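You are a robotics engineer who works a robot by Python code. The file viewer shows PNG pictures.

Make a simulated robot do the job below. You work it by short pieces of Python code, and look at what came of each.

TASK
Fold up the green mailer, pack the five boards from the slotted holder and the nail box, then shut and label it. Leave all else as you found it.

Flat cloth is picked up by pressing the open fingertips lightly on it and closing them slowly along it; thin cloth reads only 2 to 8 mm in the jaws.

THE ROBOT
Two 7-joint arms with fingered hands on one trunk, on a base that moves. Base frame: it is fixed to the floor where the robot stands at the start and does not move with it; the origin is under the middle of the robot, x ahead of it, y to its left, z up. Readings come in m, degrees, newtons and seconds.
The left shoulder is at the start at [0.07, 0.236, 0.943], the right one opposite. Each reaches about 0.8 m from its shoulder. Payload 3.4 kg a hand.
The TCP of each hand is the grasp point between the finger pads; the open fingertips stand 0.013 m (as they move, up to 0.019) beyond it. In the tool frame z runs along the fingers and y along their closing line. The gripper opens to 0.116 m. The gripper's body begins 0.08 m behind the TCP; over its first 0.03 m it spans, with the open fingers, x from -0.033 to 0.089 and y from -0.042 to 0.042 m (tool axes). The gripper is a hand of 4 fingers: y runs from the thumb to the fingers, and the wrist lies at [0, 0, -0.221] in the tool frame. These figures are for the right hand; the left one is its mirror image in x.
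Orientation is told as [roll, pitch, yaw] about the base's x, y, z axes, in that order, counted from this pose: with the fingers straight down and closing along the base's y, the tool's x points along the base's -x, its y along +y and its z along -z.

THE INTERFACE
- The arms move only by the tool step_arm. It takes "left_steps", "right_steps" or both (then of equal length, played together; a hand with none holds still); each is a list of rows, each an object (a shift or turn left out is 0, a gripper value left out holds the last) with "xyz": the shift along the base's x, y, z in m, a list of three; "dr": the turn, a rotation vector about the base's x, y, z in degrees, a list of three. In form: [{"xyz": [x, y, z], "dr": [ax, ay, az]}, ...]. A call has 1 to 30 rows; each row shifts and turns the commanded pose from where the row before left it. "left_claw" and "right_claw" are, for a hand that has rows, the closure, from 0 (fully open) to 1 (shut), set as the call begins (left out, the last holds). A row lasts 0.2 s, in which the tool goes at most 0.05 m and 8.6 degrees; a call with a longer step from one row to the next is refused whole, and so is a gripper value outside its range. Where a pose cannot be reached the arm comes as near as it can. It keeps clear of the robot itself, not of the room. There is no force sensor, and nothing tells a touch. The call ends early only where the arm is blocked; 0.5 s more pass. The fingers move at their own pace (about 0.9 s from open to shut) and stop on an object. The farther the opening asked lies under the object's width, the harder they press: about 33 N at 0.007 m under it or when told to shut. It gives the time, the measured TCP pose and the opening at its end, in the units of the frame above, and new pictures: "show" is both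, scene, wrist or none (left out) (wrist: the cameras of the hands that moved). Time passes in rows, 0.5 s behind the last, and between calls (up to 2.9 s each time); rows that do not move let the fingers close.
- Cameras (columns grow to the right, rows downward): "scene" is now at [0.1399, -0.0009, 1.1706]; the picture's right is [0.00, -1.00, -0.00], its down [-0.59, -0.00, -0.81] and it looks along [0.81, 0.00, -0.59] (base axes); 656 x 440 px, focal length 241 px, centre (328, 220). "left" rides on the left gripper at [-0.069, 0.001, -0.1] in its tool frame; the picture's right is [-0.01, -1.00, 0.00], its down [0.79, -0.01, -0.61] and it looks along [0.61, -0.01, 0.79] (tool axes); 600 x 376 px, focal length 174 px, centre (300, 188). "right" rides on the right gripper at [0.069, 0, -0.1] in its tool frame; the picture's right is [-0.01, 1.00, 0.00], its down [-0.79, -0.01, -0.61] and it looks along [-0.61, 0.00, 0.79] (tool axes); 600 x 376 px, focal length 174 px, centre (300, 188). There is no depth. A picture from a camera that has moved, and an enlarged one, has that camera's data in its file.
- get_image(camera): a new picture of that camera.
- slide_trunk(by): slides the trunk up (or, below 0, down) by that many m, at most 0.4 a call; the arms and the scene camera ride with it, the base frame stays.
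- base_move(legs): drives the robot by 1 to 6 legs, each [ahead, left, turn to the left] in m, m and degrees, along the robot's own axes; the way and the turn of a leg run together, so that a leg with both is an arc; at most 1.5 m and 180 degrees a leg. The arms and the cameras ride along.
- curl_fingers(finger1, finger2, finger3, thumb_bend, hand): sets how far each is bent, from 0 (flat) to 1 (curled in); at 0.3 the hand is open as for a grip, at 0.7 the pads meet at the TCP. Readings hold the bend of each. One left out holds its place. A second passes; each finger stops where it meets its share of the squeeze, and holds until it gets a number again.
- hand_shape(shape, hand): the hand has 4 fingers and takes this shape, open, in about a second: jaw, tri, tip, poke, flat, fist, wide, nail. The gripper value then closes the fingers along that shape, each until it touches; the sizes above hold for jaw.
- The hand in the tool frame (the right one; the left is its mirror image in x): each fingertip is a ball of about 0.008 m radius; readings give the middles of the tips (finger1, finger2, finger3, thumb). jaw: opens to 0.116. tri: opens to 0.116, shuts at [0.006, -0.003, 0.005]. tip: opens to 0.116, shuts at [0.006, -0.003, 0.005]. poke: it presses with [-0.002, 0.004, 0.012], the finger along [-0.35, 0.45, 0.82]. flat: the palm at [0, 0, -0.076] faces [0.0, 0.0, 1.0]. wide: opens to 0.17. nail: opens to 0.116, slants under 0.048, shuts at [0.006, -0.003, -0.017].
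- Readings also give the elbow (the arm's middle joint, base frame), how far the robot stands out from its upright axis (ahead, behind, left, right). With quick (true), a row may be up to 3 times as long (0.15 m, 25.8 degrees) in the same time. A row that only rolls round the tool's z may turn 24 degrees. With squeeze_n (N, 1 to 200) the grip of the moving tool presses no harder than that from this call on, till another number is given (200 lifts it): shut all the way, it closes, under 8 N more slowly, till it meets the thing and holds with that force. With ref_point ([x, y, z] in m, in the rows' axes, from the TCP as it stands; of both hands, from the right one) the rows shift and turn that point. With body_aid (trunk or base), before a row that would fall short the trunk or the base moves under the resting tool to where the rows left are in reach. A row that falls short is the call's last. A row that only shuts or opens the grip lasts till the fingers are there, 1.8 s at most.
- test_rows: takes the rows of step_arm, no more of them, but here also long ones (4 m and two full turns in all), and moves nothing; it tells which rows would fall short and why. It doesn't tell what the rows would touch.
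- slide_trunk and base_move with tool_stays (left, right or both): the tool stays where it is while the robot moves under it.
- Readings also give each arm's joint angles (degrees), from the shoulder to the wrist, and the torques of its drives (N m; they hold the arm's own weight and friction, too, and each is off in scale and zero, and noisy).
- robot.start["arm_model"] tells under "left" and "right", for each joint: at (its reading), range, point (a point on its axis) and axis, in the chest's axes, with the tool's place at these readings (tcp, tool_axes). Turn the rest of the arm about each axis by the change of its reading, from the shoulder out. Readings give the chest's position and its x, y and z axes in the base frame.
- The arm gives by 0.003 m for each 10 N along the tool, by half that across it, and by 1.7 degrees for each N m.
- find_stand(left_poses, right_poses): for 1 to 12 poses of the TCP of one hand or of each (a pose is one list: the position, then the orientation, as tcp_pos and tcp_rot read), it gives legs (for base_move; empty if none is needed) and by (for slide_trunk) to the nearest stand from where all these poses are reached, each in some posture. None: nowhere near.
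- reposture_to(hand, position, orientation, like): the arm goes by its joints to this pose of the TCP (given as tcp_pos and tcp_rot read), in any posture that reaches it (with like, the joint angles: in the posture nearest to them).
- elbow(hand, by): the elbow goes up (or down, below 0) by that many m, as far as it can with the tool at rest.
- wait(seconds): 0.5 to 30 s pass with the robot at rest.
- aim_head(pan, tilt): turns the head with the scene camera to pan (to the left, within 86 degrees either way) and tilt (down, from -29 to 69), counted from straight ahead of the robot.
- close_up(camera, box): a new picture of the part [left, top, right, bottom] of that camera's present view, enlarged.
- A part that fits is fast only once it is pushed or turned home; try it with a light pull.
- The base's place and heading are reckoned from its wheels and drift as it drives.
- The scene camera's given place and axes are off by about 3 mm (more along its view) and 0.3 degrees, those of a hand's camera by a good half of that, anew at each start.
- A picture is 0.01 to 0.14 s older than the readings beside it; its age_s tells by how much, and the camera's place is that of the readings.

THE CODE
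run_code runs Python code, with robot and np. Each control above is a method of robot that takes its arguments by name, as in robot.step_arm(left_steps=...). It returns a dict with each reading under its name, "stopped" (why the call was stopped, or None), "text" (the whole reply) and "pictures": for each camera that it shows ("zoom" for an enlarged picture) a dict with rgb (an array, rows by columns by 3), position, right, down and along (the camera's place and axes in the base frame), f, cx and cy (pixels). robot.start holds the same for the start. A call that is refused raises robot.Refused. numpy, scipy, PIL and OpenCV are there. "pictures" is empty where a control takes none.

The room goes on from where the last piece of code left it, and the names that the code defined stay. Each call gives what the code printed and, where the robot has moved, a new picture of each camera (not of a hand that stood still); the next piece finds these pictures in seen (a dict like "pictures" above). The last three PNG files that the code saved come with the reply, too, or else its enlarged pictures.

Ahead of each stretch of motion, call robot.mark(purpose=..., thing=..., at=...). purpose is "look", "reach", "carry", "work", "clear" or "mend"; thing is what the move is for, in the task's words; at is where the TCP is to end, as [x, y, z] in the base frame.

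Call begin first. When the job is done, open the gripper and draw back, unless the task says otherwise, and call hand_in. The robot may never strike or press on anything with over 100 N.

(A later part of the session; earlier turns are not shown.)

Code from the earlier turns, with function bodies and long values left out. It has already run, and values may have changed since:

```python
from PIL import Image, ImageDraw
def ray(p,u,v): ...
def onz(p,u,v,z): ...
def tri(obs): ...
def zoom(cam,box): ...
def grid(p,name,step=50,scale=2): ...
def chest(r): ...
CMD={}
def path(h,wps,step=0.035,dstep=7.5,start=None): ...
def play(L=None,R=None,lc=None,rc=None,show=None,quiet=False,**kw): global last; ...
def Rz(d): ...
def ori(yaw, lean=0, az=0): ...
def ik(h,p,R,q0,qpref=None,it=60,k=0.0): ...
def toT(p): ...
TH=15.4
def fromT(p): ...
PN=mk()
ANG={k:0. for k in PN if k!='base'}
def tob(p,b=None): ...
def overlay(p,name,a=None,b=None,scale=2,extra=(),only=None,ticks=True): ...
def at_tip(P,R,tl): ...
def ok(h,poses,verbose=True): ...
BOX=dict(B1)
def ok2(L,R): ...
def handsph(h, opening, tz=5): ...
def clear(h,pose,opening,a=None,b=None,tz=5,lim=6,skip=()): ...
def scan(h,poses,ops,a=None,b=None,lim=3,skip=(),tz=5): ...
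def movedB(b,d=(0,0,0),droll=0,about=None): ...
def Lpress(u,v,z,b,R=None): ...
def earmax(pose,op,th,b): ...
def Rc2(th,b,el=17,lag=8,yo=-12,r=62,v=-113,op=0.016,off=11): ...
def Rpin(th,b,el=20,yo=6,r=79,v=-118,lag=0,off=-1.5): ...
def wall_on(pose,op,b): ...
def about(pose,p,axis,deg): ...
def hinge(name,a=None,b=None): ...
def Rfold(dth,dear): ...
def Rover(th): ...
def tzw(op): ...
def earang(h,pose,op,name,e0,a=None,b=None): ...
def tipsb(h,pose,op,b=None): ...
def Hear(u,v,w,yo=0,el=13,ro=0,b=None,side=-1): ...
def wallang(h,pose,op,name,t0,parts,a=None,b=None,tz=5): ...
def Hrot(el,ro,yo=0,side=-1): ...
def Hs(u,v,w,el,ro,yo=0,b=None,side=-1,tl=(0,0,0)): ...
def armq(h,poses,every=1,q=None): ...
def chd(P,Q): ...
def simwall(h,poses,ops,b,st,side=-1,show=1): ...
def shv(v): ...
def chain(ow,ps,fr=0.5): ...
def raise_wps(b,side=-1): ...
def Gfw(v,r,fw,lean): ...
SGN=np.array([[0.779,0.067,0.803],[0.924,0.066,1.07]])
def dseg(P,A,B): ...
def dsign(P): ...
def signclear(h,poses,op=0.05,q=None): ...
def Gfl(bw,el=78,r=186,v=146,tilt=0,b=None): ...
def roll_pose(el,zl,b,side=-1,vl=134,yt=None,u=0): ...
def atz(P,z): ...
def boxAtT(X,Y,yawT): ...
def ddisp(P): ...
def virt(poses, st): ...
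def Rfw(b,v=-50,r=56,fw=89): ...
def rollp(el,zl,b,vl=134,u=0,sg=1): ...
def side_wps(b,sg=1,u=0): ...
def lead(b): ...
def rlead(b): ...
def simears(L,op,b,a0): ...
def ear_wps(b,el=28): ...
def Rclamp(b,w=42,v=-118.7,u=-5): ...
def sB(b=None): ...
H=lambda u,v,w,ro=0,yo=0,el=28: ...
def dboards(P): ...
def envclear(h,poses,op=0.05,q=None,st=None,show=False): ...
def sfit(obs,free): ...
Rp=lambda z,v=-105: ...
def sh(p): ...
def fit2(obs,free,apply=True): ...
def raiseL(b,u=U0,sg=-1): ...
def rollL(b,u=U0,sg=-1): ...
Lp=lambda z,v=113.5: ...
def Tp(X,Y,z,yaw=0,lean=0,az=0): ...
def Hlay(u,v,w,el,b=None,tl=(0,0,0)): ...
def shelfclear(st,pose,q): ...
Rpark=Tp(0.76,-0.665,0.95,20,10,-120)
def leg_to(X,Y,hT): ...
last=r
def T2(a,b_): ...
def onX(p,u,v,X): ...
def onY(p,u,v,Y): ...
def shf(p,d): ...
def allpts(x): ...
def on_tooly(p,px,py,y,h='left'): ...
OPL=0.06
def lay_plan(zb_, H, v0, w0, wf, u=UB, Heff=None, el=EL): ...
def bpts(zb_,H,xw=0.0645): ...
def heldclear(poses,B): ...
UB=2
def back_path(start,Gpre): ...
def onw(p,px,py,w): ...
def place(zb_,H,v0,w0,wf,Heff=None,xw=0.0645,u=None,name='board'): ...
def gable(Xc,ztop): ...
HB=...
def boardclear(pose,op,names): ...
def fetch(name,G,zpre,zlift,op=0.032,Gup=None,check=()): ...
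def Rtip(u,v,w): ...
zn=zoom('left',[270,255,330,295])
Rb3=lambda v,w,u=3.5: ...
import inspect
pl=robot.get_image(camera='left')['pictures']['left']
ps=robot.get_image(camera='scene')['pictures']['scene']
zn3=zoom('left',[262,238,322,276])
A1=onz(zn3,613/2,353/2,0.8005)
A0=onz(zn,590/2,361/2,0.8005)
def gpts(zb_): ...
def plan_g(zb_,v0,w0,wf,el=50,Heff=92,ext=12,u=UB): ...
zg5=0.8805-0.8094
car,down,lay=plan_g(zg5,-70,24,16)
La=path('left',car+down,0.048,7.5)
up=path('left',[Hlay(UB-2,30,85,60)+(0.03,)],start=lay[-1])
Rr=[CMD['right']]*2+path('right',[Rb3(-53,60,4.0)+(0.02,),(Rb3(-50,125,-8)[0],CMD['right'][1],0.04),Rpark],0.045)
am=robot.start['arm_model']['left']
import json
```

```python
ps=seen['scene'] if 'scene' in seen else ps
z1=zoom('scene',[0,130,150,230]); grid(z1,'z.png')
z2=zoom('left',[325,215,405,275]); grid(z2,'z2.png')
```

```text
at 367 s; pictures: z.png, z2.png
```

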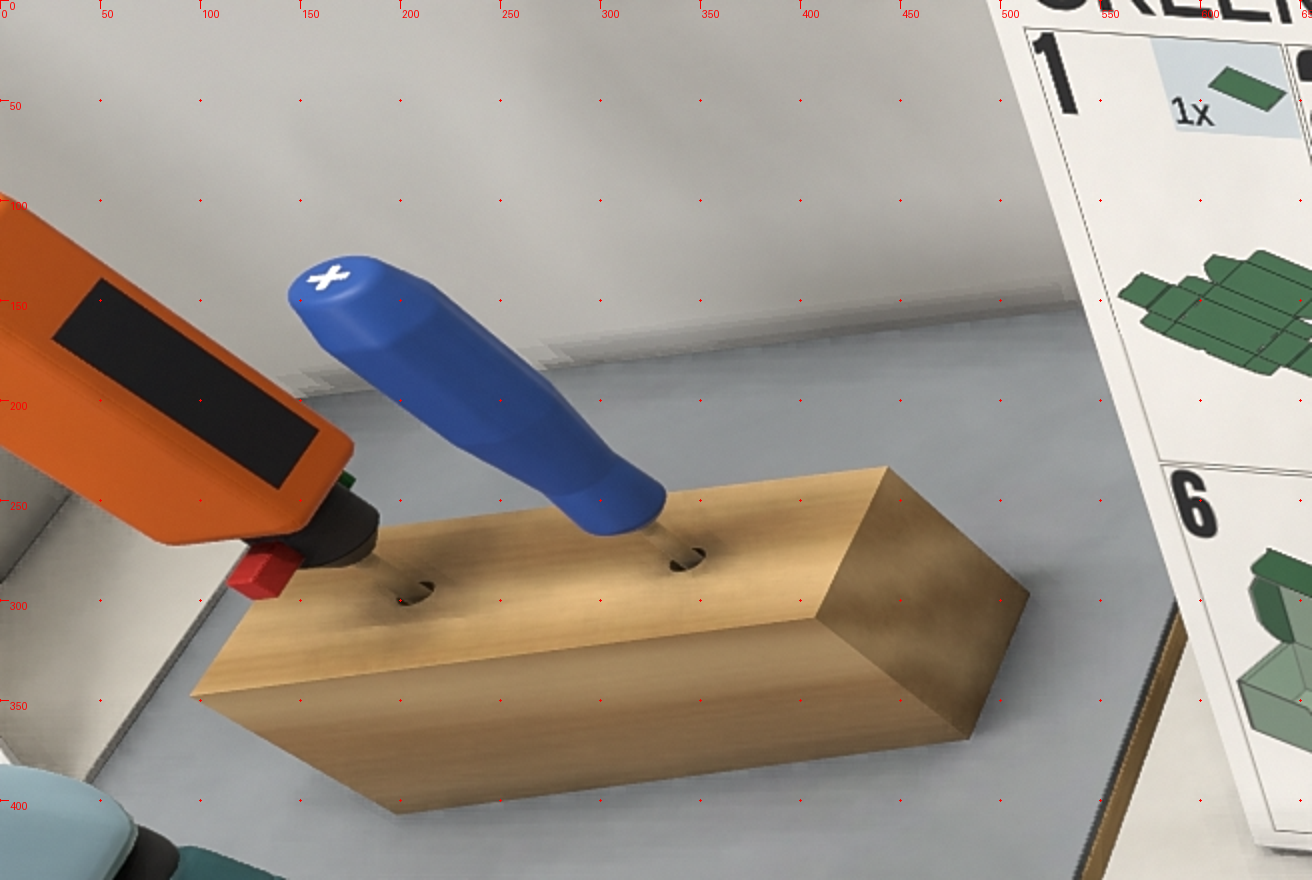

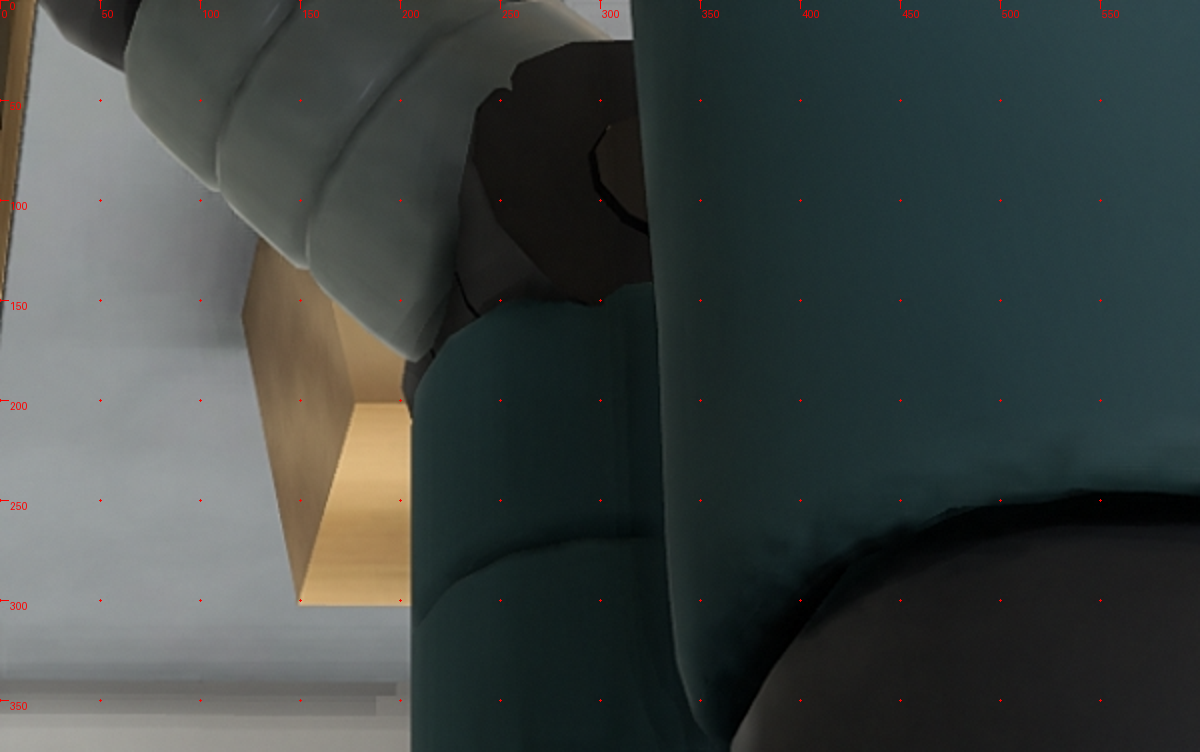

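```python
z1s=sh(z1)
def vtop(p,B,u,v):
    o,d=ray(p,u/2,v/2); t=((B-o)[:2]@d[:2])/(d[:2]@d[:2]); return (o+d*t)[2]
FR=onz(z1s,970/2,738/2,0.8005); BR=onz(z1s,1030/2,594/2,0.8005); FL=onz(z1s,395/2,813/2,0.8005)
zt=vtop(z1s,FR,815,617); print(toT(FR),toT(BR),toT(FL),zt)
H1=onz(z1s,687/2,558/2,zt); H2=onz(z1s,415/2,593/2,zt); print(toT(H1),vtop(z1s,H1,330,277),toT(H2))
print('left cam BR',toT(onz(z2,243/2,315/2,0.8005)))
print('table left edge scene',toT(onz(z1s,1105/2,875/2,0.8005)),toT(onz(z1s,1187/2,630/2,0.8005)))
print('sign bl',toT(onz(z1s,1255/2,846/2,0.803)))
# left cam: sign's left edge
for (u,v) in ((548,0),(428,750)):
    o,d=ray(zn3,u/2,v/2); A,B=SGN; n=np.cross(B-A,[0.004,0.419,0]); t=((A-o)@n)/(d@n); print('sign edge',o+d*t)
```

```text
[0.9525 0.3885 0.8005] [1.0216 0.3886 0.8005] [0.9526 0.5776 0.8005] 0.8699334963768321
[0.9879 0.4418 0.8699] 0.9943255370938371 [0.9869 0.5259 0.8699]
left cam BR [1.0207 0.393  0.8005]
table left edge scene [0.8811 0.323  0.8005] [0.9924 0.3249 0.8005]
sign bl [0.8827 0.2729 0.803 ]
sign edge [0.8183 0.4977 0.8679]
sign edge [0.8548 0.4972 0.9349]
at 367 s; pictures: none, as the robot has not moved
```

```python
def dsign2(P):
    A=np.array([0.781,0.078,0.803]); e1=np.array([0.145,0,0.267]); e2=np.array([0.002,0.420,0]); P=np.atleast_2d(P); Q=P-A
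    s=np.clip(Q@e1/(e1@e1),0,1); t=np.clip(Q@e2/(e2@e2),0,1)
    return np.linalg.norm(Q-np.outer(s,e1)-np.outer(t,e2),axis=1)-0.002
def dbox(Pt,lo,hi):
    d=np.maximum(np.maximum(np.array(lo)-Pt,Pt-np.array(hi)),0); return np.linalg.norm(d,axis=1)
def dtools(P):
    Pt=np.atleast_2d(P)@Rz(TH)
    return np.minimum.reduce([dbox(Pt,(0.95,0.388,0.8),(1.023,0.58,0.871)),dbox(Pt,(0.97,0.424,0.8),(1.006,0.46,0.997)),dbox(Pt,(0.955,0.495,0.8),(1.02,0.56,1.06))])
print(toT([1,0,0]),np.array([1,0,0])@Rz(TH))
NB=np.array([1.0165,0.517,0.809])
def Ngrip(lean,az,P=None,yaw=None):
    # az: base azimuth toward which the wrist leans; closing axis horizontal; camera on the far (upper) side
    R=ori(az-180 if yaw is None else yaw,lean,az); return at_tip(NB if P is None else P,R,(0.019,0,0.005))
def armclr(h,pose,st,q,op=0.08,qpref=None):
    c=np.r_[fromT([st[0],st[1],0])[:2],st[3]]; C=Rz(TH+st[2])
    q,e,pts=ik(h,C.T@(pose[0]-c),C.T@pose[1],q,qpref=qpref); E=c+C@pts[3]; Sx=c+C@pts[1]; Wr=pose[0]-pose[1][:,2]*0.221
    S,N=handsph(h,op); W=pose[0]+S[:,:3]@pose[1].T
    fa=np.vstack([np.linspace(Sx,E,8),np.linspace(E,Wr,12)]); rf=np.r_[np.full(8,0.07),np.linspace(0.07,0.05,12)]
    out=[min((f(W)-S[:,3]).min(),(f(fa)-rf).min()) for f in (dsign2,dtools)]
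    return q,e,np.round(out,3),np.linalg.norm(Wr-Sx),toT(E),toT(Wr)
q0=[75,10,-90,40,-90,40,0]
for lean in (25,32,40):
  for az in (160,152,145,138):
    G=Ngrip(lean,az)
    for st in ((0.38,0.14,-15,1.12),(0.38,0.16,-30,1.12)):
        q,e,c,d,E,Wr=armclr('left',G,st,q0)
        print(lean,az,st[2],'e%.3f'%e,c,'d%.3f'%d,np.round(q),np.round(E,2),np.round(Wr,3))
```

```text
[ 0.9641 -0.2656  0.    ] [ 0.9641 -0.2656  0.    ]
25 160 -15 e0.000 [-0.004  0.059] d0.561 [ 80.  28. -90.  41. -89.  56. -99.] [0.78 0.39 1.07] [1.053 0.274 1.022]
25 160 -30 e0.000 [0.001 0.038] d0.509 [ 81.  59. -95.  69. -92.  52. -85.] [0.81 0.44 1.09] [1.053 0.274 1.022]
25 152 -15 e0.000 [0.005 0.056] d0.566 [  79.   27.  -86.   36.  -86.   58. -112.] [0.78 0.38 1.07] [1.06  0.282 1.022]
25 152 -30 e0.000 [0.011 0.033] d0.515 [ 79.  59. -92.  66. -88.  53. -97.] [0.81 0.44 1.09] [1.06  0.282 1.022]
25 145 -15 e0.000 [0.009 0.056] d0.572 [  78.   24.  -84.   30.  -83.   60. -124.] [0.78 0.37 1.07] [1.067 0.289 1.022]
25 145 -30 e0.000 [0.019 0.029] d0.521 [  77.   58.  -89.   64.  -84.   55. -108.] [0.81 0.44 1.08] [1.067 0.289 1.022]
25 138 -15 e0.000 [0.009 0.064] d0.579 [  79.   18.  -81.   17.  -80.   64. -139.] [0.78 0.34 1.07] [1.075 0.294 1.022]
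25 138 -30 e0.000 [0.027 0.026] d0.528 [  76.   57.  -86.   60.  -81.   57. -119.] [0.81 0.43 1.08] [1.075 0.294 1.022]
32 160 -15 e0.000 [0.001 0.042] d0.541 [ 79.  36. -91.  54. -91.  46. -93.] [0.77 0.43 1.07] [1.033 0.289 1.011]
32 160 -30 e0.000 [0.001 0.029] d0.490 [ 82.  64. -98.  76. -95.  42. -80.] [0.8  0.46 1.1 ] [1.033 0.289 1.011]
32 152 -15 e0.000 [0.015 0.034] d0.548 [  77.   35.  -87.   49.  -86.   49. -108.] [0.77 0.42 1.07] [1.042 0.3   1.011]
32 152 -30 e0.000 [0.015 0.022] d0.498 [ 79.  64. -94.  73. -88.  43. -96.] [0.8  0.46 1.09] [1.042 0.3   1.011]
32 145 -15 e0.000 [0.027 0.03 ] d0.557 [  75.   33.  -83.   44.  -82.   53. -121.] [0.77 0.41 1.06] [1.051 0.308 1.011]
32 145 -30 e0.000 [0.028 0.015] d0.506 [  76.   64.  -90.   70.  -82.   46. -109.] [0.8  0.46 1.08] [1.051 0.308 1.011]
32 138 -15 e0.000 [0.034 0.029] d0.566 [  75.   30.  -79.   36.  -79.   57. -134.] [0.77 0.4  1.06] [1.061 0.316 1.011]
32 138 -30 e0.000 [0.039 0.01 ] d0.516 [  73.   62.  -85.   66.  -77.   49. -121.] [0.8  0.46 1.08] [1.061 0.316 1.011]
40 160 -15 e0.000 [0.007 0.03 ] d0.521 [ 78.  43. -95.  64. -93.  35. -88.] [0.76 0.45 1.07] [1.011 0.304 0.994]
40 160 -30 e0.000 [0.007 0.02 ] d0.471 [  84.   69. -104.   83. -101.   31.  -74.] [0.79 0.48 1.1 ] [1.011 0.304 0.994]
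40 152 -15 e0.000 [0.024 0.018] d0.531 [  75.   42.  -87.   59.  -84.   39. -108.] [0.76 0.45 1.06] [1.022 0.318 0.994]
40 152 -30 e0.000 [0.024 0.009] d0.482 [ 79.  69. -98.  79. -87.  31. -95.] [0.79 0.48 1.09] [1.022 0.318 0.994]
40 145 -15 e0.000 [0.039 0.01 ] d0.542 [  72.   40.  -81.   53.  -79.   44. -123.] [0.76 0.44 1.05] [1.034 0.329 0.994]
40 145 -30 e0.000 [ 0.039 -0.001] d0.493 [  74.   68.  -92.   75.  -76.   35. -113.] [0.79 0.48 1.08] [1.034 0.329 0.994]
40 138 -15 e0.000 [0.053 0.004] d0.554 [  71.   37.  -76.   46.  -74.   50. -137.] [0.76 0.43 1.05] [1.047 0.339 0.994]
40 138 -30 e0.000 [ 0.053 -0.009] d0.505 [  70.   67.  -85.   70.  -69.   40. -128.] [0.79 0.48 1.08] [1.047 0.339 0.994]
at 367 s; pictures: none, as the robot has not moved
```

```python
z3=zoom('scene',[120,300,420,440]); grid(z3,'z.png'); print(z3['rgb'].shape, z3['position'])
print([k for k in robot.start.keys()])
print(robot.start['text'][:1800])
```

```text
(440, 656, 3) [ 0.4307 -0.1049  1.4175]
['stopped', 'text', 'time', 'left_tcp_pos', 'left_tcp_rot', 'left_opening', 'left_shape', 'left_bend', 'left_fingertips', 'left_joint angles', 'left_joint torques', 'left_elbow', 'right_tcp_pos', 'right_tcp_rot', 'right_opening', 'right_shape', 'right_bend', 'right_fingertips', 'right_joint angles', 'right_joint torques', 'right_elbow', 'trunk travel left (down, up)', 'robot x, y, heading', 'stands out', 'chest position', 'chest axes', 'head pan, tilt', 'pictures', 'arm_model']
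time: 0.0
left_tcp_pos: [0.4081, 0.053, 0.9913]
left_tcp_rot: [0.1, 0.0, 0.0]
left_opening: 0.1158
left_shape: jaw
left_bend: [0.3, 0.3, 0.3, 0.3]
left_fingertips: [[-0.0194, 0.0655, 0.0056], [0.0196, 0.0659, 0.0052], [0.0191, -0.0656, 0.0044], [-0.0187, -0.0663, 0.0041]]
left_joint angles: [117.6, 20.3, -75.1, 84.2, -64.3, 115.2, -16.8]
left_joint torques: [13.09, 0.5, 4.85, -2.46, -0.09, -0.06, -0.09]
left_elbow: [0.3013, 0.3061, 1.0749]
right_tcp_pos: [0.3634, -0.3806, 0.9573]
right_tcp_rot: [0.0, 0.1, -0.1]
right_opening: 0.1159
right_shape: jaw
right_bend: [0.3, 0.3, 0.3, 0.3]
right_fingertips: [[0.019, 0.0661, 0.0056], [-0.0187, 0.0662, 0.0046], [-0.0191, -0.0659, 0.0046], [0.019, -0.0666, 0.0052]]
right_joint angles: [8.9, 127.6, 10.7, 103.9, -48.4, 98.3, 107.7]
right_joint torques: [4.98, 7.21, 4.61, -3.69, 0.01, -0.02, 0.0]
right_elbow: [0.0715, -0.4491, 1.1181]
trunk travel left (down, up): [-0.45, 0.49]
robot x, y, heading: [0.0012, 0.0038, -0.1]
stands out: [0.503, 0.263, 0.374, 0.524]
chest position: [0.0019, -0.0007, 0.9433]
chest axes: [[1.0, 0.0, -0.0021], [0.0, 1.0, 0.0011], [0.0021, -0.0011, 1.0]]
head pan, tilt: [0.2, 36.2]
at 367 s; pictures: z.png
```

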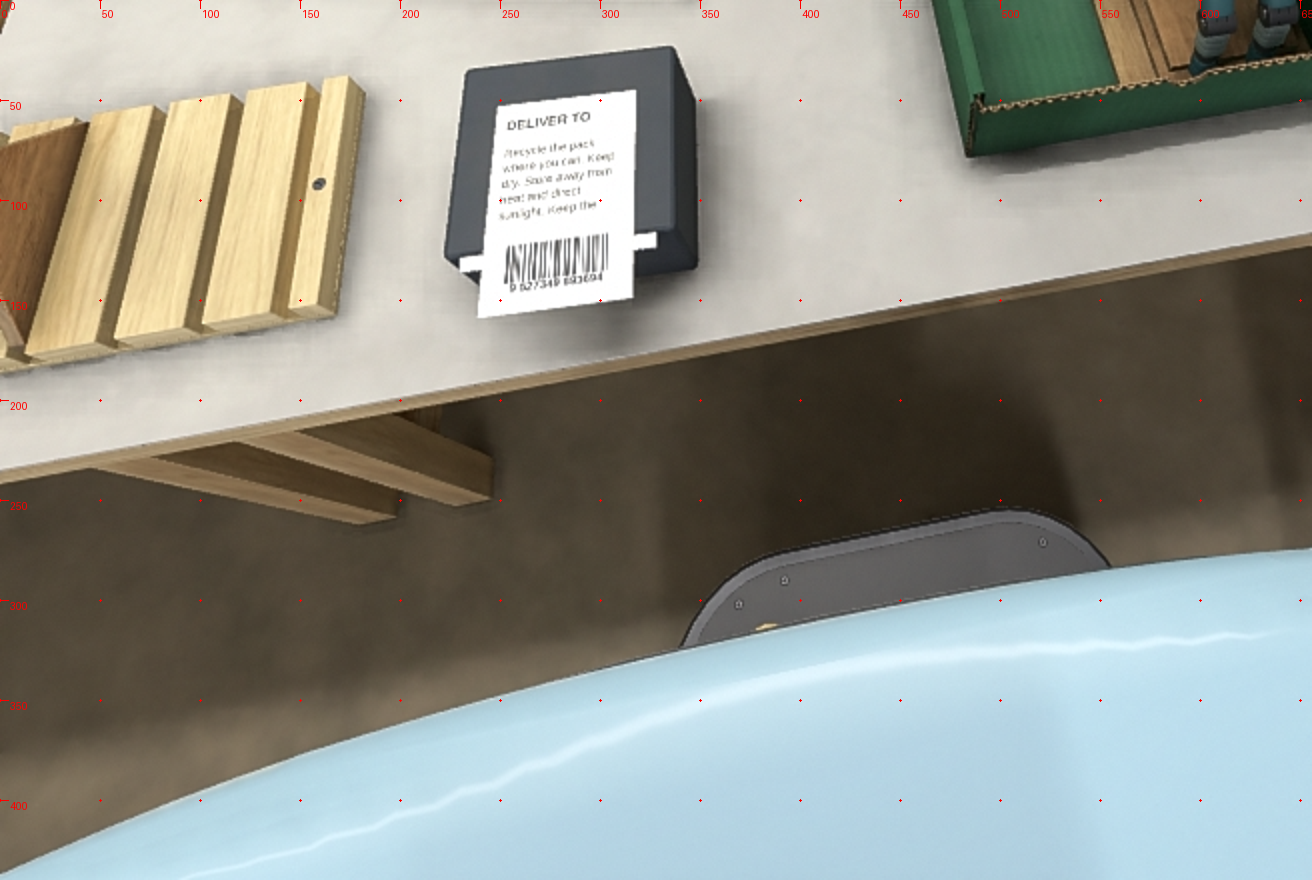

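```python
x,y,hd=last['robot x, y, heading']
for z in (0.1,0.2,0.3):
    print(z,[np.round(Rz(-hd)@(onz(z3,u/2,v/2,z)-[x,y,0]),3)[:2].tolist() for u,v in ((680,648),(720,588),(780,553),(1000,508),(1065,522),(1110,566))])
print('legs',[np.round(toT(onz(sh(z3),u/2,v/2,0)),3)[:2].tolist() for u,v in ((458,506),(493,500),(493,458),(360,524),(397,517))])
```

```text
0.1 [[0.166, 0.215], [0.211, 0.171], [0.232, 0.106], [0.234, -0.136], [0.208, -0.203], [0.161, -0.24]]
0.2 [[0.163, 0.198], [0.205, 0.157], [0.224, 0.096], [0.225, -0.127], [0.202, -0.189], [0.158, -0.223]]
0.3 [[0.16, 0.18], [0.198, 0.143], [0.216, 0.087], [0.217, -0.118], [0.196, -0.175], [0.155, -0.206]]
legs [[0.619, 0.289], [0.618, 0.249], [0.664, 0.251], [0.62, 0.401], [0.62, 0.359]]
at 367 s; pictures: none, as the robot has not moved
```

```python
print(ANG, BOX)
for k in PN: print(k,PN[k][0],PN[k][1],PN[k][2],PN[k][3:] )
G=Ngrip(40,153)
for st in ((0.37,0.03,-15,1.12),(0.37,0.03,-15,1.08),(0.36,0.04,-20,1.10),(0.37,0.06,-15,1.10),(0.37,0.0,-15,1.10)):
    q,e,c,d,E,Wr=armclr('left',G,st,q0); print(st,'e%.3f'%e,c,'d%.3f'%d,np.round(q),np.round(E,2),np.round(Wr,3))
qR=last['right_joint angles']
for P in ((0.62,-0.60,1.06),(0.64,-0.62,1.06),(0.66,-0.62,1.05)):
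    pose=Tp(*P,90)
    q,E,d,e=shelfclear((0.264,-0.20,0,0),pose,qR)
    print(P,np.round(q),E,d,e,'| at -0.30:',shelfclear((0.264,-0.30,0,0),(pose[0]+fromT([0,-0.1,0]),pose[1]),q)[1:])
```

```text
{'fw': np.float64(86.98279377946275), 'bw': np.float64(85.88650669435097), 'lid': np.float64(-0.909212386560285), 'tuck': 0.0, 'feL': 90, 'beL': 90, 'owL': 90, 'roL': 90, 'iwL': 90, 'flL': 1, 'feR': 90, 'beR': 90, 'owR': 90, 'roR': 90, 'iwR': 90, 'flR': -2} {'x': np.float64(0.78364774083479), 'y': np.float64(-0.20695967142004443), 'z': 0.8038, 'yaw': np.float64(15.486719239622618), 'pitch': 0, 'roll': 0}
base None None [(-80, np.float64(-121.5)), (80, np.float64(-121.5)), (80, np.float64(121.5)), (-80, np.float64(121.5))] ()
fw base ((-80, 0), (-1, 0)) [(-80, np.float64(-119.5)), (-80, np.float64(119.5)), (-161.5, np.float64(119.5)), (-161.5, 12), (-151, 7), (-151, -7), (-161.5, -12), (-161.5, np.float64(-119.5))] ()
bw base ((80, 0), (1, 0)) [(80, np.float64(-119.5)), (162, np.float64(-119.5)), (162, np.float64(119.5)), (80, np.float64(119.5))] ()
lid bw ((162, 0), (1, 0)) [(162, -110), (315, -110), (315, 110), (162, 110)] ()
tuck lid ((315, 0), (1, 0)) [(315, -103), (378, -103), (392, -90), (392, 90), (378, 103), (315, 103)] ()
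feL fw ((0, np.float64(119.5)), (0, 1)) [(-82, np.float64(119.5)), (-83, np.float64(193.5)), (-143, np.float64(193.5)), (-156, np.float64(168.5)), (-160, np.float64(119.5))] ()
beL bw ((0, np.float64(119.5)), (0, 1)) [(82, np.float64(119.5)), (83, np.float64(193.5)), (143, np.float64(193.5)), (156, np.float64(167.5)), (160, np.float64(119.5))] ()
owL base ((0, np.float64(121.5)), (0, 1)) [(-80, np.float64(121.5)), (-80, np.float64(206.0)), (80, np.float64(206.0)), (80, np.float64(121.5))] ()
roL owL ((0, np.float64(206.0)), (0, 1)) [(-76, np.float64(206.0)), (-76, np.float64(213.5)), (76, np.float64(213.5)), (76, np.float64(206.0))] ()
iwL roL ((0, np.float64(213.5)), (0, 1)) [(-76, np.float64(213.5)), (-73, np.float64(293.0)), (-57, np.float64(293.0)), (-56, np.float64(296.5)), (-28, np.float64(296.5)), (-27, np.float64(293.0)), (27, np.float64(293.0)), (28, np.float64(296.5)), (56, np.float64(296.5)), (57, np.float64(293.0)), (73, np.float64(293.0)), (76, np.float64(213.5))] ()
flL lid ((0, 110), (0, 1)) [(163, 110), (168, 126), (179, 144), (200, 163), (229, 181), (282, 181), (308, 110)] ()
feR fw ((0, np.float64(-119.5)), (0, -1)) [(-82, np.float64(-119.5)), (-83, np.float64(-193.5)), (-143, np.float64(-193.5)), (-156, np.float64(-168.5)), (-160, np.float64(-119.5))] ()
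beR bw ((0, np.float64(-119.5)), (0, -1)) [(82, np.float64(-119.5)), (83, np.float64(-193.5)), (143, np.float64(-193.5)), (156, np.float64(-167.5)), (160, np.float64(-119.5))] ()
owR base ((0, np.float64(-121.5)), (0, -1)) [(-80, np.float64(-121.5)), (-80, np.float64(-206.0)), (80, np.float64(-206.0)), (80, np.float64(-121.5))] ()
roR owR ((0, np.float64(-206.0)), (0, -1)) [(-76, np.float64(-206.0)), (-76, np.float64(-213.5)), (76, np.float64(-213.5)), (76, np.float64(-206.0))] ()
iwR roR ((0, np.float64(-213.5)), (0, -1)) [(-76, np.float64(-213.5)), (-73, np.float64(-293.0)), (-57, np.float64(-293.0)), (-56, np.float64(-296.5)), (-28, np.float64(-296.5)), (-27, np.float64(-293.0)), (27, np.float64(-293.0)), (28, np.float64(-296.5)), (56, np.float64(-296.5)), (57, np.float64(-293.0)), (73, np.float64(-293.0)), (76, np.float64(-213.5))] ()
flR lid ((0, -110), (0, -1)) [(163, -110), (168, -126), (179, -144), (200, -163), (229, -181), (282, -181), (308, -110)] ()
(0.37, 0.03, -15, 1.12) e0.000 [0.022 0.041] d0.544 [  70.   50.  -80.   52.  -73.   44. -127.] [0.73 0.38 1.06] [1.021 0.317 0.994]
(0.37, 0.03, -15, 1.08) e0.000 [0.022 0.038] d0.536 [  75.   52.  -81.   56.  -75.   47. -123.] [0.73 0.39 1.04] [1.021 0.317 0.994]
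(0.36, 0.04, -20, 1.1) e0.000 [0.022 0.037] d0.532 [  73.   59.  -83.   58.  -72.   43. -124.] [0.73 0.39 1.05] [1.021 0.317 0.994]
(0.37, 0.06, -15, 1.1) e0.000 [0.022 0.034] d0.536 [  74.   49.  -83.   56.  -77.   44. -120.] [0.73 0.4  1.05] [1.021 0.317 0.994]
(0.37, 0.0, -15, 1.1) e0.000 [0.022 0.046] d0.545 [  72.   53.  -79.   52.  -71.   47. -131.] [0.72 0.36 1.05] [1.021 0.317 0.994]
(0.62, -0.6, 1.06) [104.  94. -91. 120. -84. 101.  27.] [ 0.343 -0.71   1.218] -0.056 0.0 | at -0.30: (array([ 0.343, -0.81 ,  1.218]), np.float64(-0.056), np.float64(0.0))
(0.64, -0.62, 1.06) [103.  91. -91. 114. -85. 101.  23.] [ 0.355 -0.709  1.221] -0.044 0.0 | at -0.30: (array([ 0.355, -0.809,  1.221]), np.float64(-0.047), np.float64(0.0))
(0.66, -0.62, 1.05) [102.  88. -93. 110. -86.  99.  22.] [ 0.372 -0.707  1.223] -0.027 0.0 | at -0.30: (array([ 0.372, -0.807,  1.223]), np.float64(-0.039), np.float64(0.0))
at 367 s; pictures: none, as the robot has not moved
```

```python
def follow(h,poses,st=None,q=None):
    q=np.array(last[h+'_joint angles'] if q is None else q); out=[]
    st=st or (*toT(np.r_[last['robot x, y, heading'][:2],0])[:2],last['robot x, y, heading'][2]-TH,0)
    for p in poses:
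        q,E,d,e=shelfclear(st,p,q); out.append((np.round(q),E,d,e))
    return out
def ride(pose,st1,st0=None):
    x,y,hd=last['robot x, y, heading']; p0=np.array([x,y,0]) if st0 is None else fromT([st0[0],st0[1],0]); h0=hd if st0 is None else TH+st0[2]
    Q=Rz(TH+st1[2]-h0); return (fromT([st1[0],st1[1],0])+Q@(pose[0]-p0)+[0,0,st1[3]],Q@pose[1])
for P,ln in (((0.72,-0.60,1.07),0),((0.73,-0.60,1.07),0),((0.72,-0.61,1.06),10),((0.71,-0.60,1.06),12)):
    pk=Tp(*P,90,ln,0)
    Rr=[CMD['right']]*2+path('right',[Rb3(-53,60,4.0)+(0.02,),(Rb3(-56,125,-8)[0],CMD['right'][1],0.04),(Rb3(-120,215,-10)[0],CMD['right'][1],0.045),pk],0.045)
    o=follow('right',Rr); print(P,ln,o[-1],len(Rr)); scan('right',Rr[4:],0.119,lim=10,tz=0)
    for f in (0.33,0.66,1):
        st=np.array((0.264,-0.2,-0.3,0))*(1-f)+f*np.array((0.37,0.03,-15,-0.11)); p=ride(pk,st); print('   ',np.round(toT(p[0]),3),clear('right',p,0.119,lim=25,tz=0))
```

```text
(0.72, -0.6, 1.07) 0 (array([103.,  73., -92.,  96., -85., 100.,  23.]), array([ 0.433, -0.689,  1.239]), np.float64(0.028), np.float64(0.0)) 12
    [ 0.719 -0.562  1.034] lid:f3tip+25 flR:f3tip+9,f3mid+15,thtip+22
    [ 0.716 -0.52   0.997] lid:f3tip+3,f3mid+4,f3prox+16 tuck:f3mid+12,f3prox+14 flR:f3tip+4,f3mid+6,f3prox+19,thtip+10,thmid+12
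    [ 0.709 -0.473  0.96 ] lid:f3tip+6,f3mid+7,f3prox+17,thtip+15,thmid+17 flR:thtip+17,thmid+19
(0.73, -0.6, 1.07) 0 (array([103.,  71., -92.,  93., -85.,  99.,  22.]), array([ 0.442, -0.685,  1.24 ]), np.float64(0.035), np.float64(0.0)) 12
    [ 0.729 -0.562  1.034] lid:f3tip+24,f3mid+24 flR:f3tip+6,f3mid+12,thtip+19
    [ 0.726 -0.521  0.997] lid:f3tip-7,f3mid-5,f3prox+7 tuck:f3mid+3,f3prox+5 flR:f3tip-4,f3mid-4,f3prox+12,thtip+1,thmid+2,thprox+23
    [ 0.719 -0.476  0.96 ] lid:f3tip-4,f3mid-2,f3prox+7,thtip+6,thmid+7,thprox+17 tuck:f3mid+24,f3prox+23 flR:thtip+7,thmid+9,thprox+18
(0.72, -0.61, 1.06) 10 (array([101.,  66., -94.,  84., -83., 106.,  18.]), array([ 0.463, -0.675,  1.241]), np.float64(0.052), np.float64(0.0)) 12
    [ 0.719 -0.572  1.024] flR:f3tip+5,f3mid+5,thtip+12,thmid+15
    [ 0.714 -0.53   0.987] lid:f3tip+4,f3mid+5,f3prox+7 tuck:f3mid+13,f3prox+13 flR:f3tip+4,f3mid+4,f3prox+7,thtip+11,thmid+12,thprox+16
    [ 0.707 -0.483  0.95 ] lid:f3tip+7,f3mid+8,f3prox+10,thtip+17,thmid+17,thprox+20 flR:thtip+17,thmid+17,thprox+20
(0.71, -0.6, 1.06) 12 (array([101.,  66., -95.,  86., -81., 108.,  21.]), array([ 0.463, -0.675,  1.241]), np.float64(0.052), np.float64(0.0)) 11
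    [ 0.709 -0.561  1.024] flR:f3tip+14,f3mid+14,thtip+18,thmid+20
    [ 0.706 -0.518  0.987] lid:f3tip+12,f3mid+12,f3prox+13 tuck:f3mid+18,f3prox+17 flR:f3tip+13,f3mid+13,f3prox+14,thtip+19,thmid+20,thprox+21
    [ 0.7  -0.47  0.95] lid:f3tip+14,f3mid+15,f3prox+16,thtip+24,thmid+24
at 367 s; pictures: none, as the robot has not moved
```

```python
pk=Tp(0.715,-0.61,1.07,60,8,0)
Rr=[CMD['right']]*3+path('right',[Rb3(-53,60,3.0)+(0.02,),(Rb3(-56,125,-8)[0],CMD['right'][1],0.04),(Rb3(-120,215,-10)[0],Tp(0,0,0,78,3,0)[1],0.045),pk],0.045)
print(follow('right',Rr)[-1],len(Rr)); scan('right',Rr[4:],0.119,lim=10,tz=0)
for f in (0.33,0.66,1):
    st=np.array((0.264,-0.2,-0.3,0))*(1-f)+f*np.array((0.36,0.04,-21,-0.11)); p=ride(pk,st); print('   ',np.round(toT(p[0]),3),clear('right',p,0.116,lim=35))
d=[np.linalg.norm(La[i][0]-Rr[min(i,len(Rr)-1)][0]) for i in range(len(La))]; print(np.round(d,2))
if ok2(La,Rr):
    robot.mark(purpose='carry',thing='fourth board (gable with the hole)',at=[float(x) for x in La[-1][0]])
    r=play(L=La,R=Rr,rc=0.3,quiet=True,show='both'); print('down err',np.round((np.array(r['left_tcp_pos'])-CMD['left'][0])*1000,1),r['stopped'],r['left_fingertips'],toT(r['right_elbow']))
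    grid(r['pictures']['left'],'l.png')
```

```text
(array([103.,  69., -94.,  88., -83., 106.,  49.]), array([ 0.453, -0.68 ,  1.242]), np.float64(0.044), np.float64(0.0)) 13
  right 0 bw:f3tip+6,f3mid+8,thtip+6,thmid+8 lid:f3mid+10,thmid+10
    [ 0.695 -0.582  1.034] 
    [ 0.669 -0.547  0.997] 
    [ 0.637 -0.503  0.96 ] 
[0.73 0.69 0.66 0.61 0.56 0.51 0.46 0.43 0.41 0.39 0.37 0.36 0.35 0.32
 0.28 0.25 0.24 0.24 0.24 0.25 0.25 0.25]
down err [ 1.1 -1.2  2.2] None [[-0.0189, 0.0088, 0.0035], [0.0191, 0.0086, 0.0039], [0.0188, -0.0084, 0.0042], [-0.019, -0.0071, 0.0031]] [ 0.4487 -0.6858  1.2383]
at 372 s; pictures: scene, right, left, l.png
```

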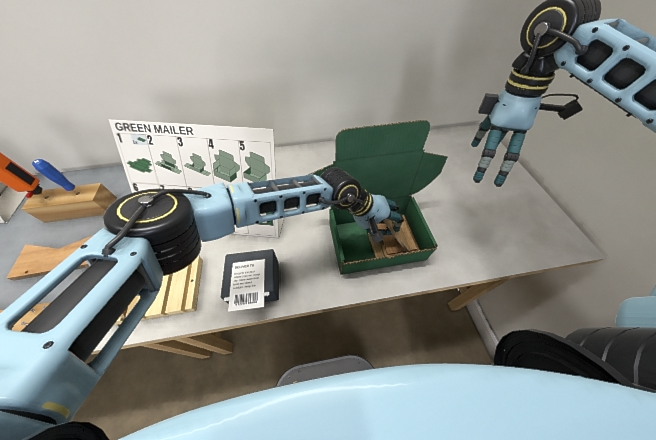

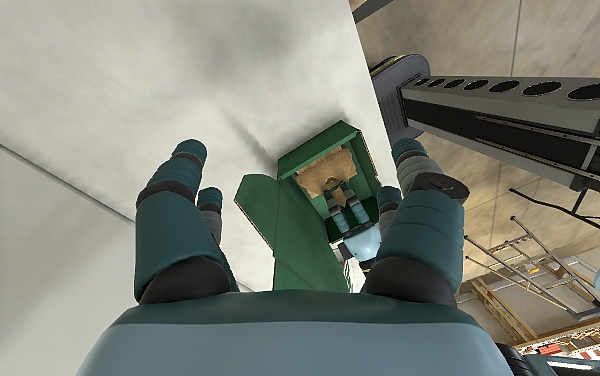

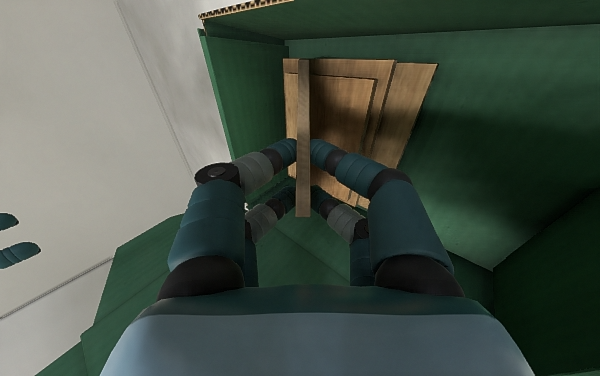

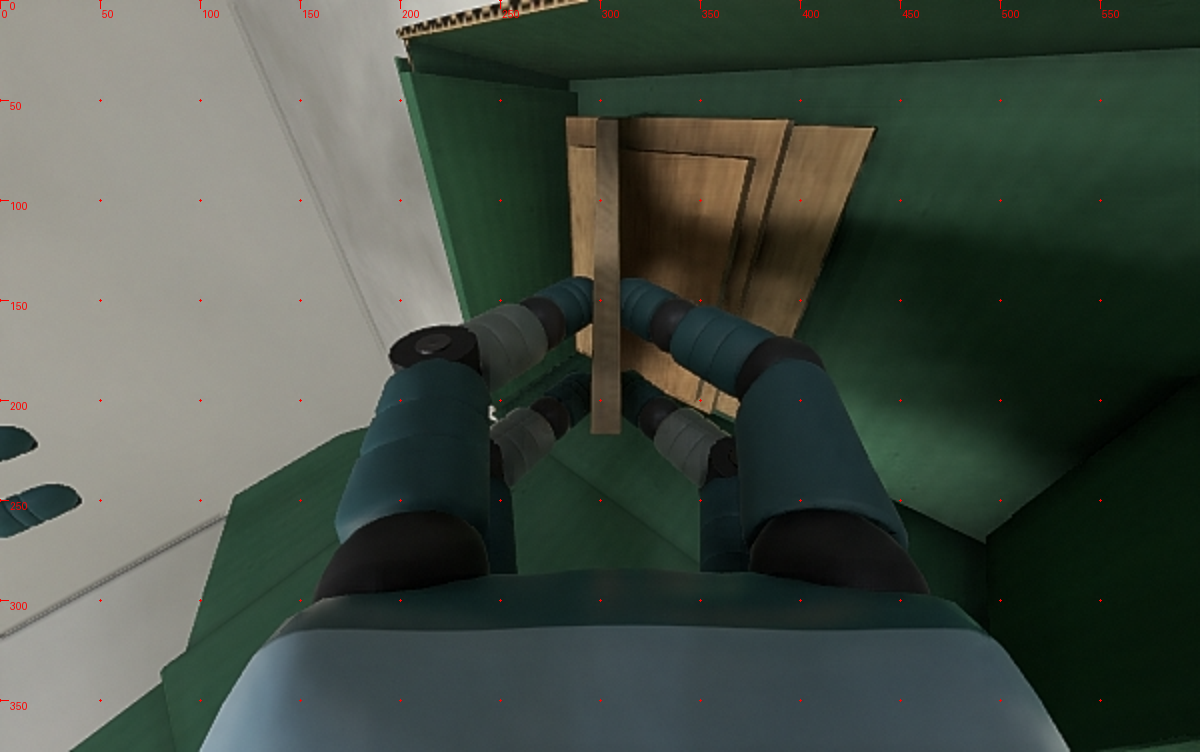

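```python
lo=atz(La[-1],La[-1][0][2]-0.0015)
r=play(L=[lo]*2+lay,lc=1-OPL/0.116,quiet=True)
robot.mark(purpose='clear',thing='fourth board (gable with the hole)',at=[float(x) for x in up[-1][0]])
r=play(L=up,show='both'); grid(r['pictures']['left'],'l.png')
```

```text
t 376.6 stopped None
left [ 0.775  -0.1762  0.8879] [29.7, 0.3, -164.6] err mm [-0.6  1.8 -0.9] deg 0.4 open 0.0601 elb [0.5787, 0.1732, 1.1714] q [82.2, 1.9, -105.0, 77.5, -86.1, 44.6, 162.9]
right [ 0.8506 -0.4005  1.0702] [6.8, 3.9, 75.6] err mm [-0.7 -2.3  0.2] deg 0.2 open 0.1176 elb [0.6147, -0.542, 1.2383] q [101.7, 69.9, -91.5, 90.3, -83.2, 106.7, 51.2]
chest [0.3117, -0.1282, 1.2147]
at 377 s; pictures: scene, left, l.png
```

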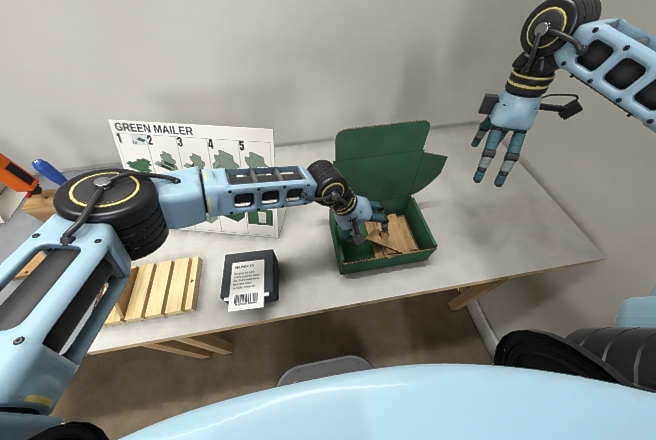

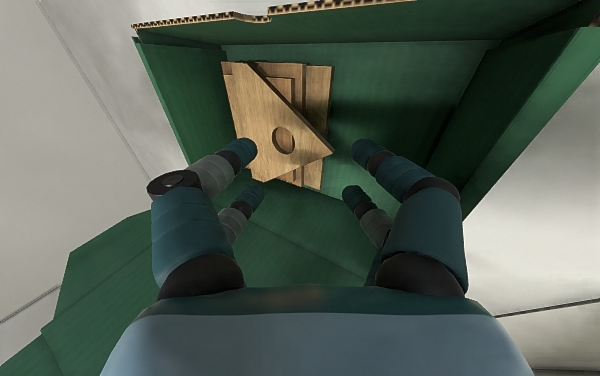

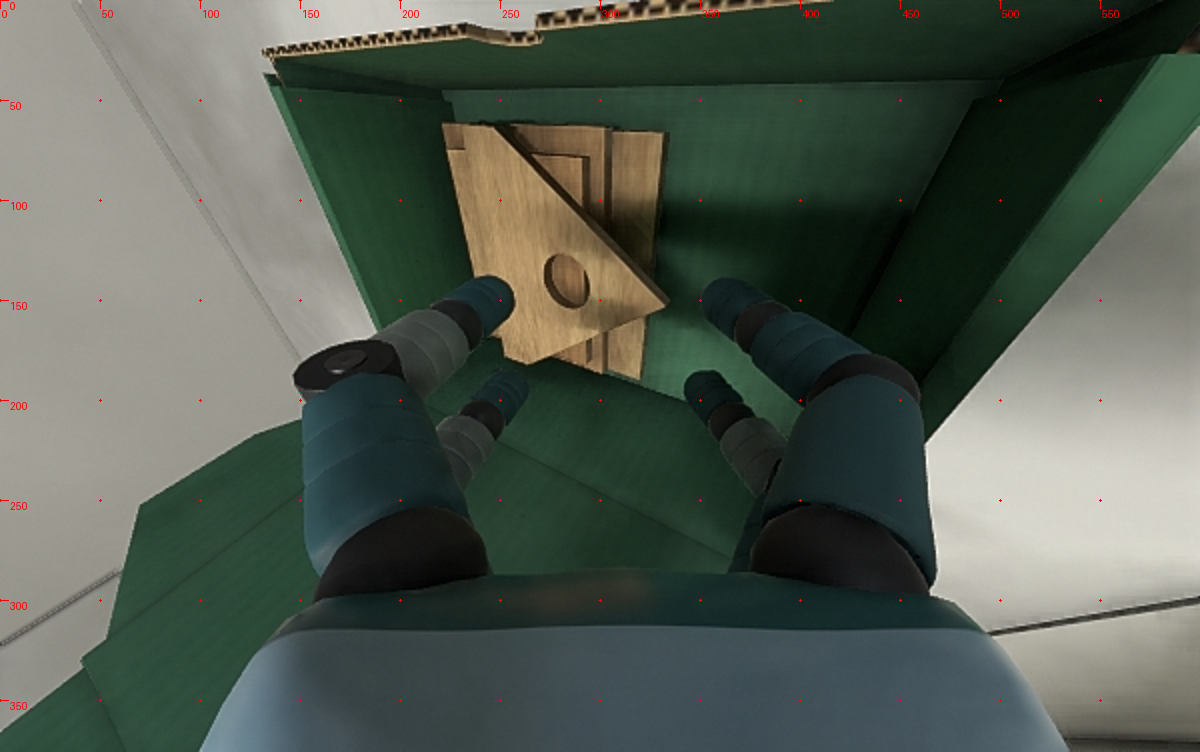

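```python
p=r['pictures']['left']
for nm,(u,v),w in (('base front',(443,124),32),('base back',(503,354),32),('apex',(664,303),32),('b1 left front',(665,132),8),('b1 left back',(641,379),8),('b2 left front',(607,126),16),('floor left front',(972,100),0),('floor front',(700,85),0),('floor right',(452,103),0)):
    print(nm,np.round(tob(onz(p,u/2,v/2,BOX['z']+w/1000)),1))
```

```text
base front [-63.7 -86.3  32. ]
base back [ 64.3 -76.2  32. ]
apex [-0.4 33.4 32. ]
b1 left front [-62.5  16.6   8. ]
b1 left back [65.7 16.9  8. ]
b2 left front [-64.2  -6.1  16. ]
floor left front [-72.6 110.7   0. ]
floor front [-77.4  26.    0. ]
floor right [ -72.  -113.3    0. ]
at 377 s; pictures: none, as the robot has not moved
```

```python
Y,Pg=HB['b4']
ex=[fromT([x,Y+s,z]) for x,z in Pg for s in (-0.004,0.004)]
overlay(pl,'l.png',only=[],extra=ex,scale=2)
im=Image.open('l.png').crop((400,60,700,330)).resize((1200,1080),Image.BICUBIC); im.save('l.png')
```

```text
at 377 s; pictures: l.png
```

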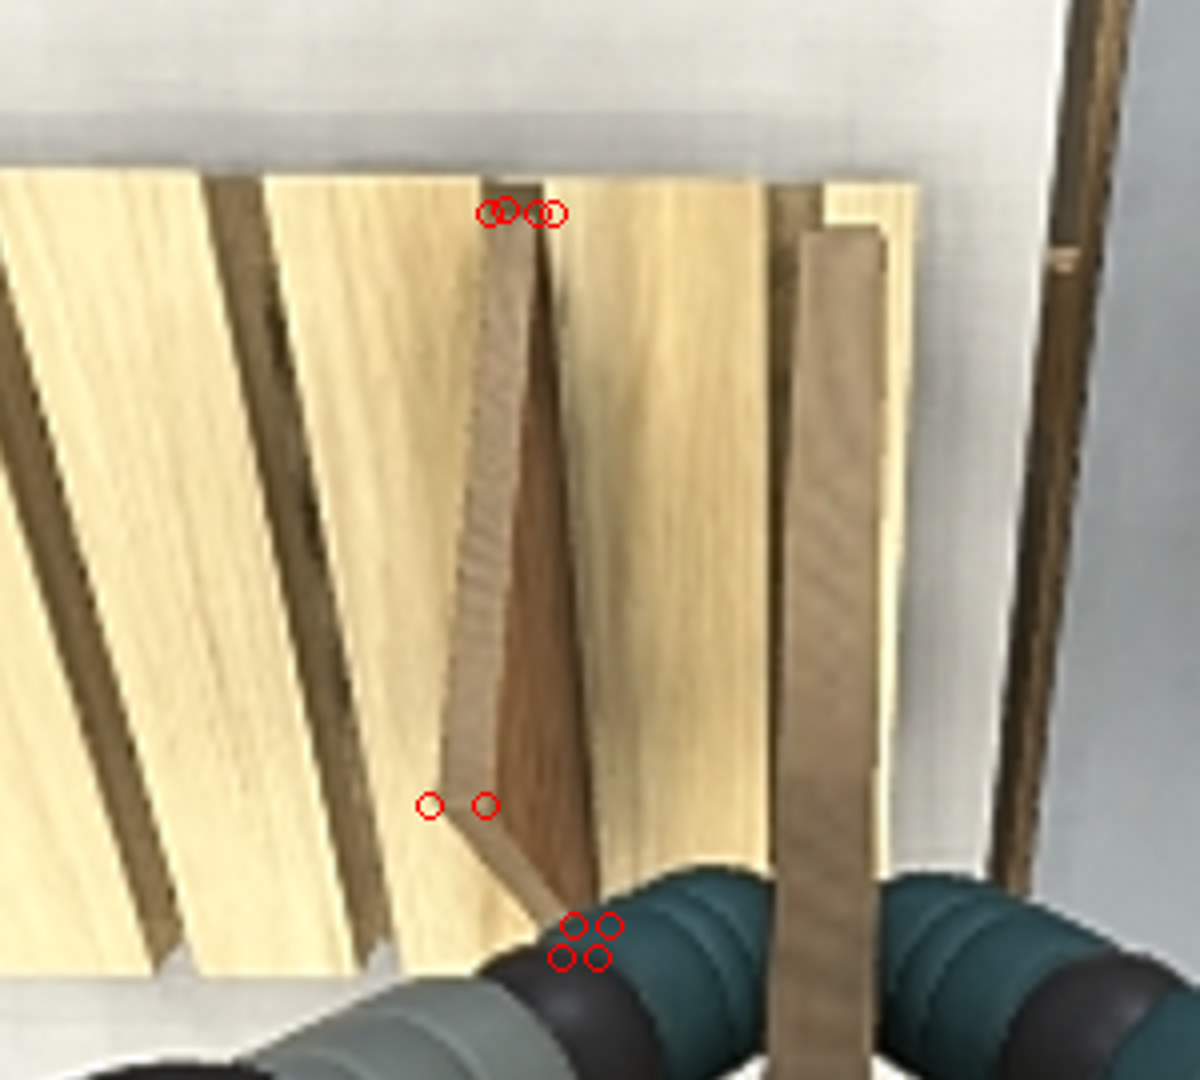

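```python
G4=Tp(0.6633,0.2372,0.8825,180.2)
zg4=fetch('fifth board (last gable)',G4,0.945,0.985,op=0.045,check=('b4',))
print(zg4)
if zg4: grid(last['pictures']['left'],'l.png')
```

```text
[129.3, 88.2, 48.8, 29.3, 30.6, 24.0, 19.7, 17.8, 17.7]
err [-1.4 -0.6 -1.5]
grip [0.6618 0.2364 0.8809] 0.004 [[-0.0184, 0.0098, 0.0043], [0.0192, 0.0104, 0.0038], [0.0185, -0.0066, 0.004], [-0.0193, -0.0072, 0.0042]]
[[-0.0184, 0.0098, 0.0043], [0.0192, 0.0104, 0.0038], [0.0185, -0.0066, 0.004], [-0.0193, -0.0072, 0.0042]]
0.07150000000000001
at 385 s; pictures: scene, left, l.png
```

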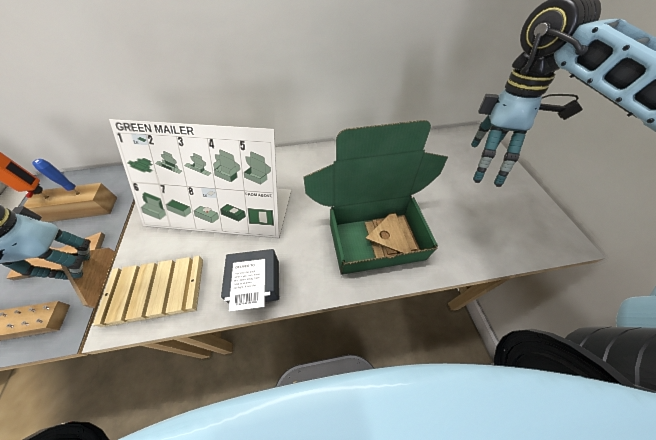

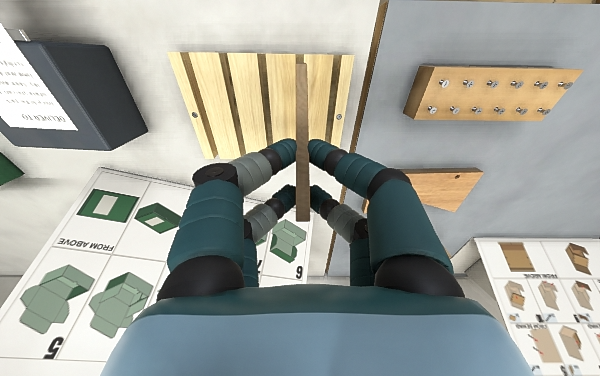

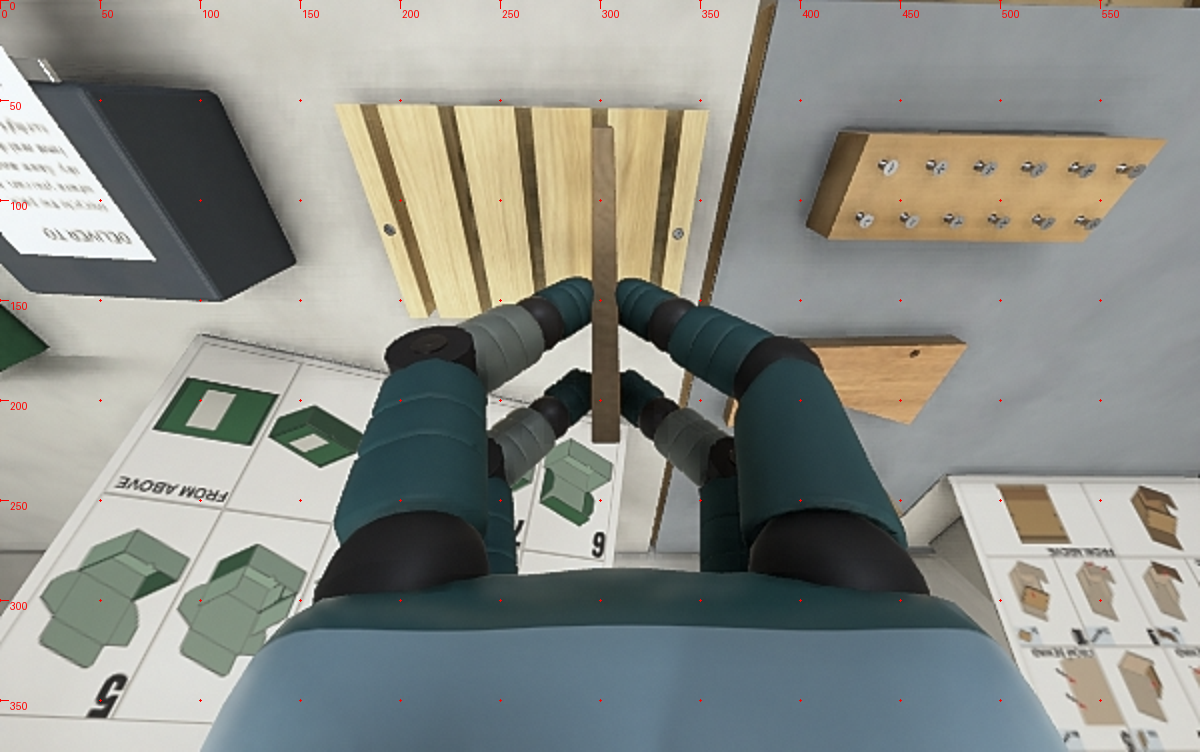

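```python
p=last['pictures']['left']; P,Rt=np.array(last['left_tcp_pos']),CMD['left'][1]
ends=[]
for (u,v) in ((603,127),(606,442)):
    X=onz(p,u/2,v/2,P[2]-zg4+0.015); ends.append(Rt.T@(X-P))
print(np.round(ends,4)); xo=(ends[0][0]+ends[1][0])/2*1000
u4=UB-xo-1.0; print(xo,u4)
car,down,lay=plan_g(zg4,-68,32,30,u=u4)
car[0]=Tp(0.668,toT(CMD['left'][0])[1]-0.11,CMD['left'][0][2]+0.01,177,6,90)
La=path('left',car+down,0.048,7.5); hc=heldclear(La[:-2],gpts(zg4)+[xo/1000,0,0]); print(len(La),min(hc))
up=path('left',[Hlay(UB-4,32,98,60)+(0.03,)],start=lay[-1])
s1=scan('left',La,0.008,lim=5); s2=scan('left',lay+up,OPL,lim=5,skip=('base',))
if min(hc)[0]>4 and s1 and s2 and abs(xo)<8 and ok('left',La+lay+up):
    robot.mark(purpose='carry',thing='fifth board (last gable)',at=[float(x) for x in La[-1][0]])
    r=play(L=La,quiet=True); print('down err',np.round((np.array(r['left_tcp_pos'])-CMD['left'][0])*1000,1),r['stopped'])
    if not r['stopped']:
        lo=atz(La[-1],La[-1][0][2]-0.0015)
        r=play(L=[lo]*2+lay,lc=1-OPL/0.116,quiet=True)
        robot.mark(purpose='clear',thing='fifth board (last gable)',at=[float(x) for x in up[-1][0]])
        r=play(L=up,show='both'); grid(r['pictures']['left'],'l.png')
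```

```text
[[-0.063  -0.0007  0.0565]
 [ 0.1073 -0.0054  0.0565]]
22.133929197724576 -21.133929197724576
21 (17.1, 'bw')
at 385 s; pictures: none, as the robot has not moved
```

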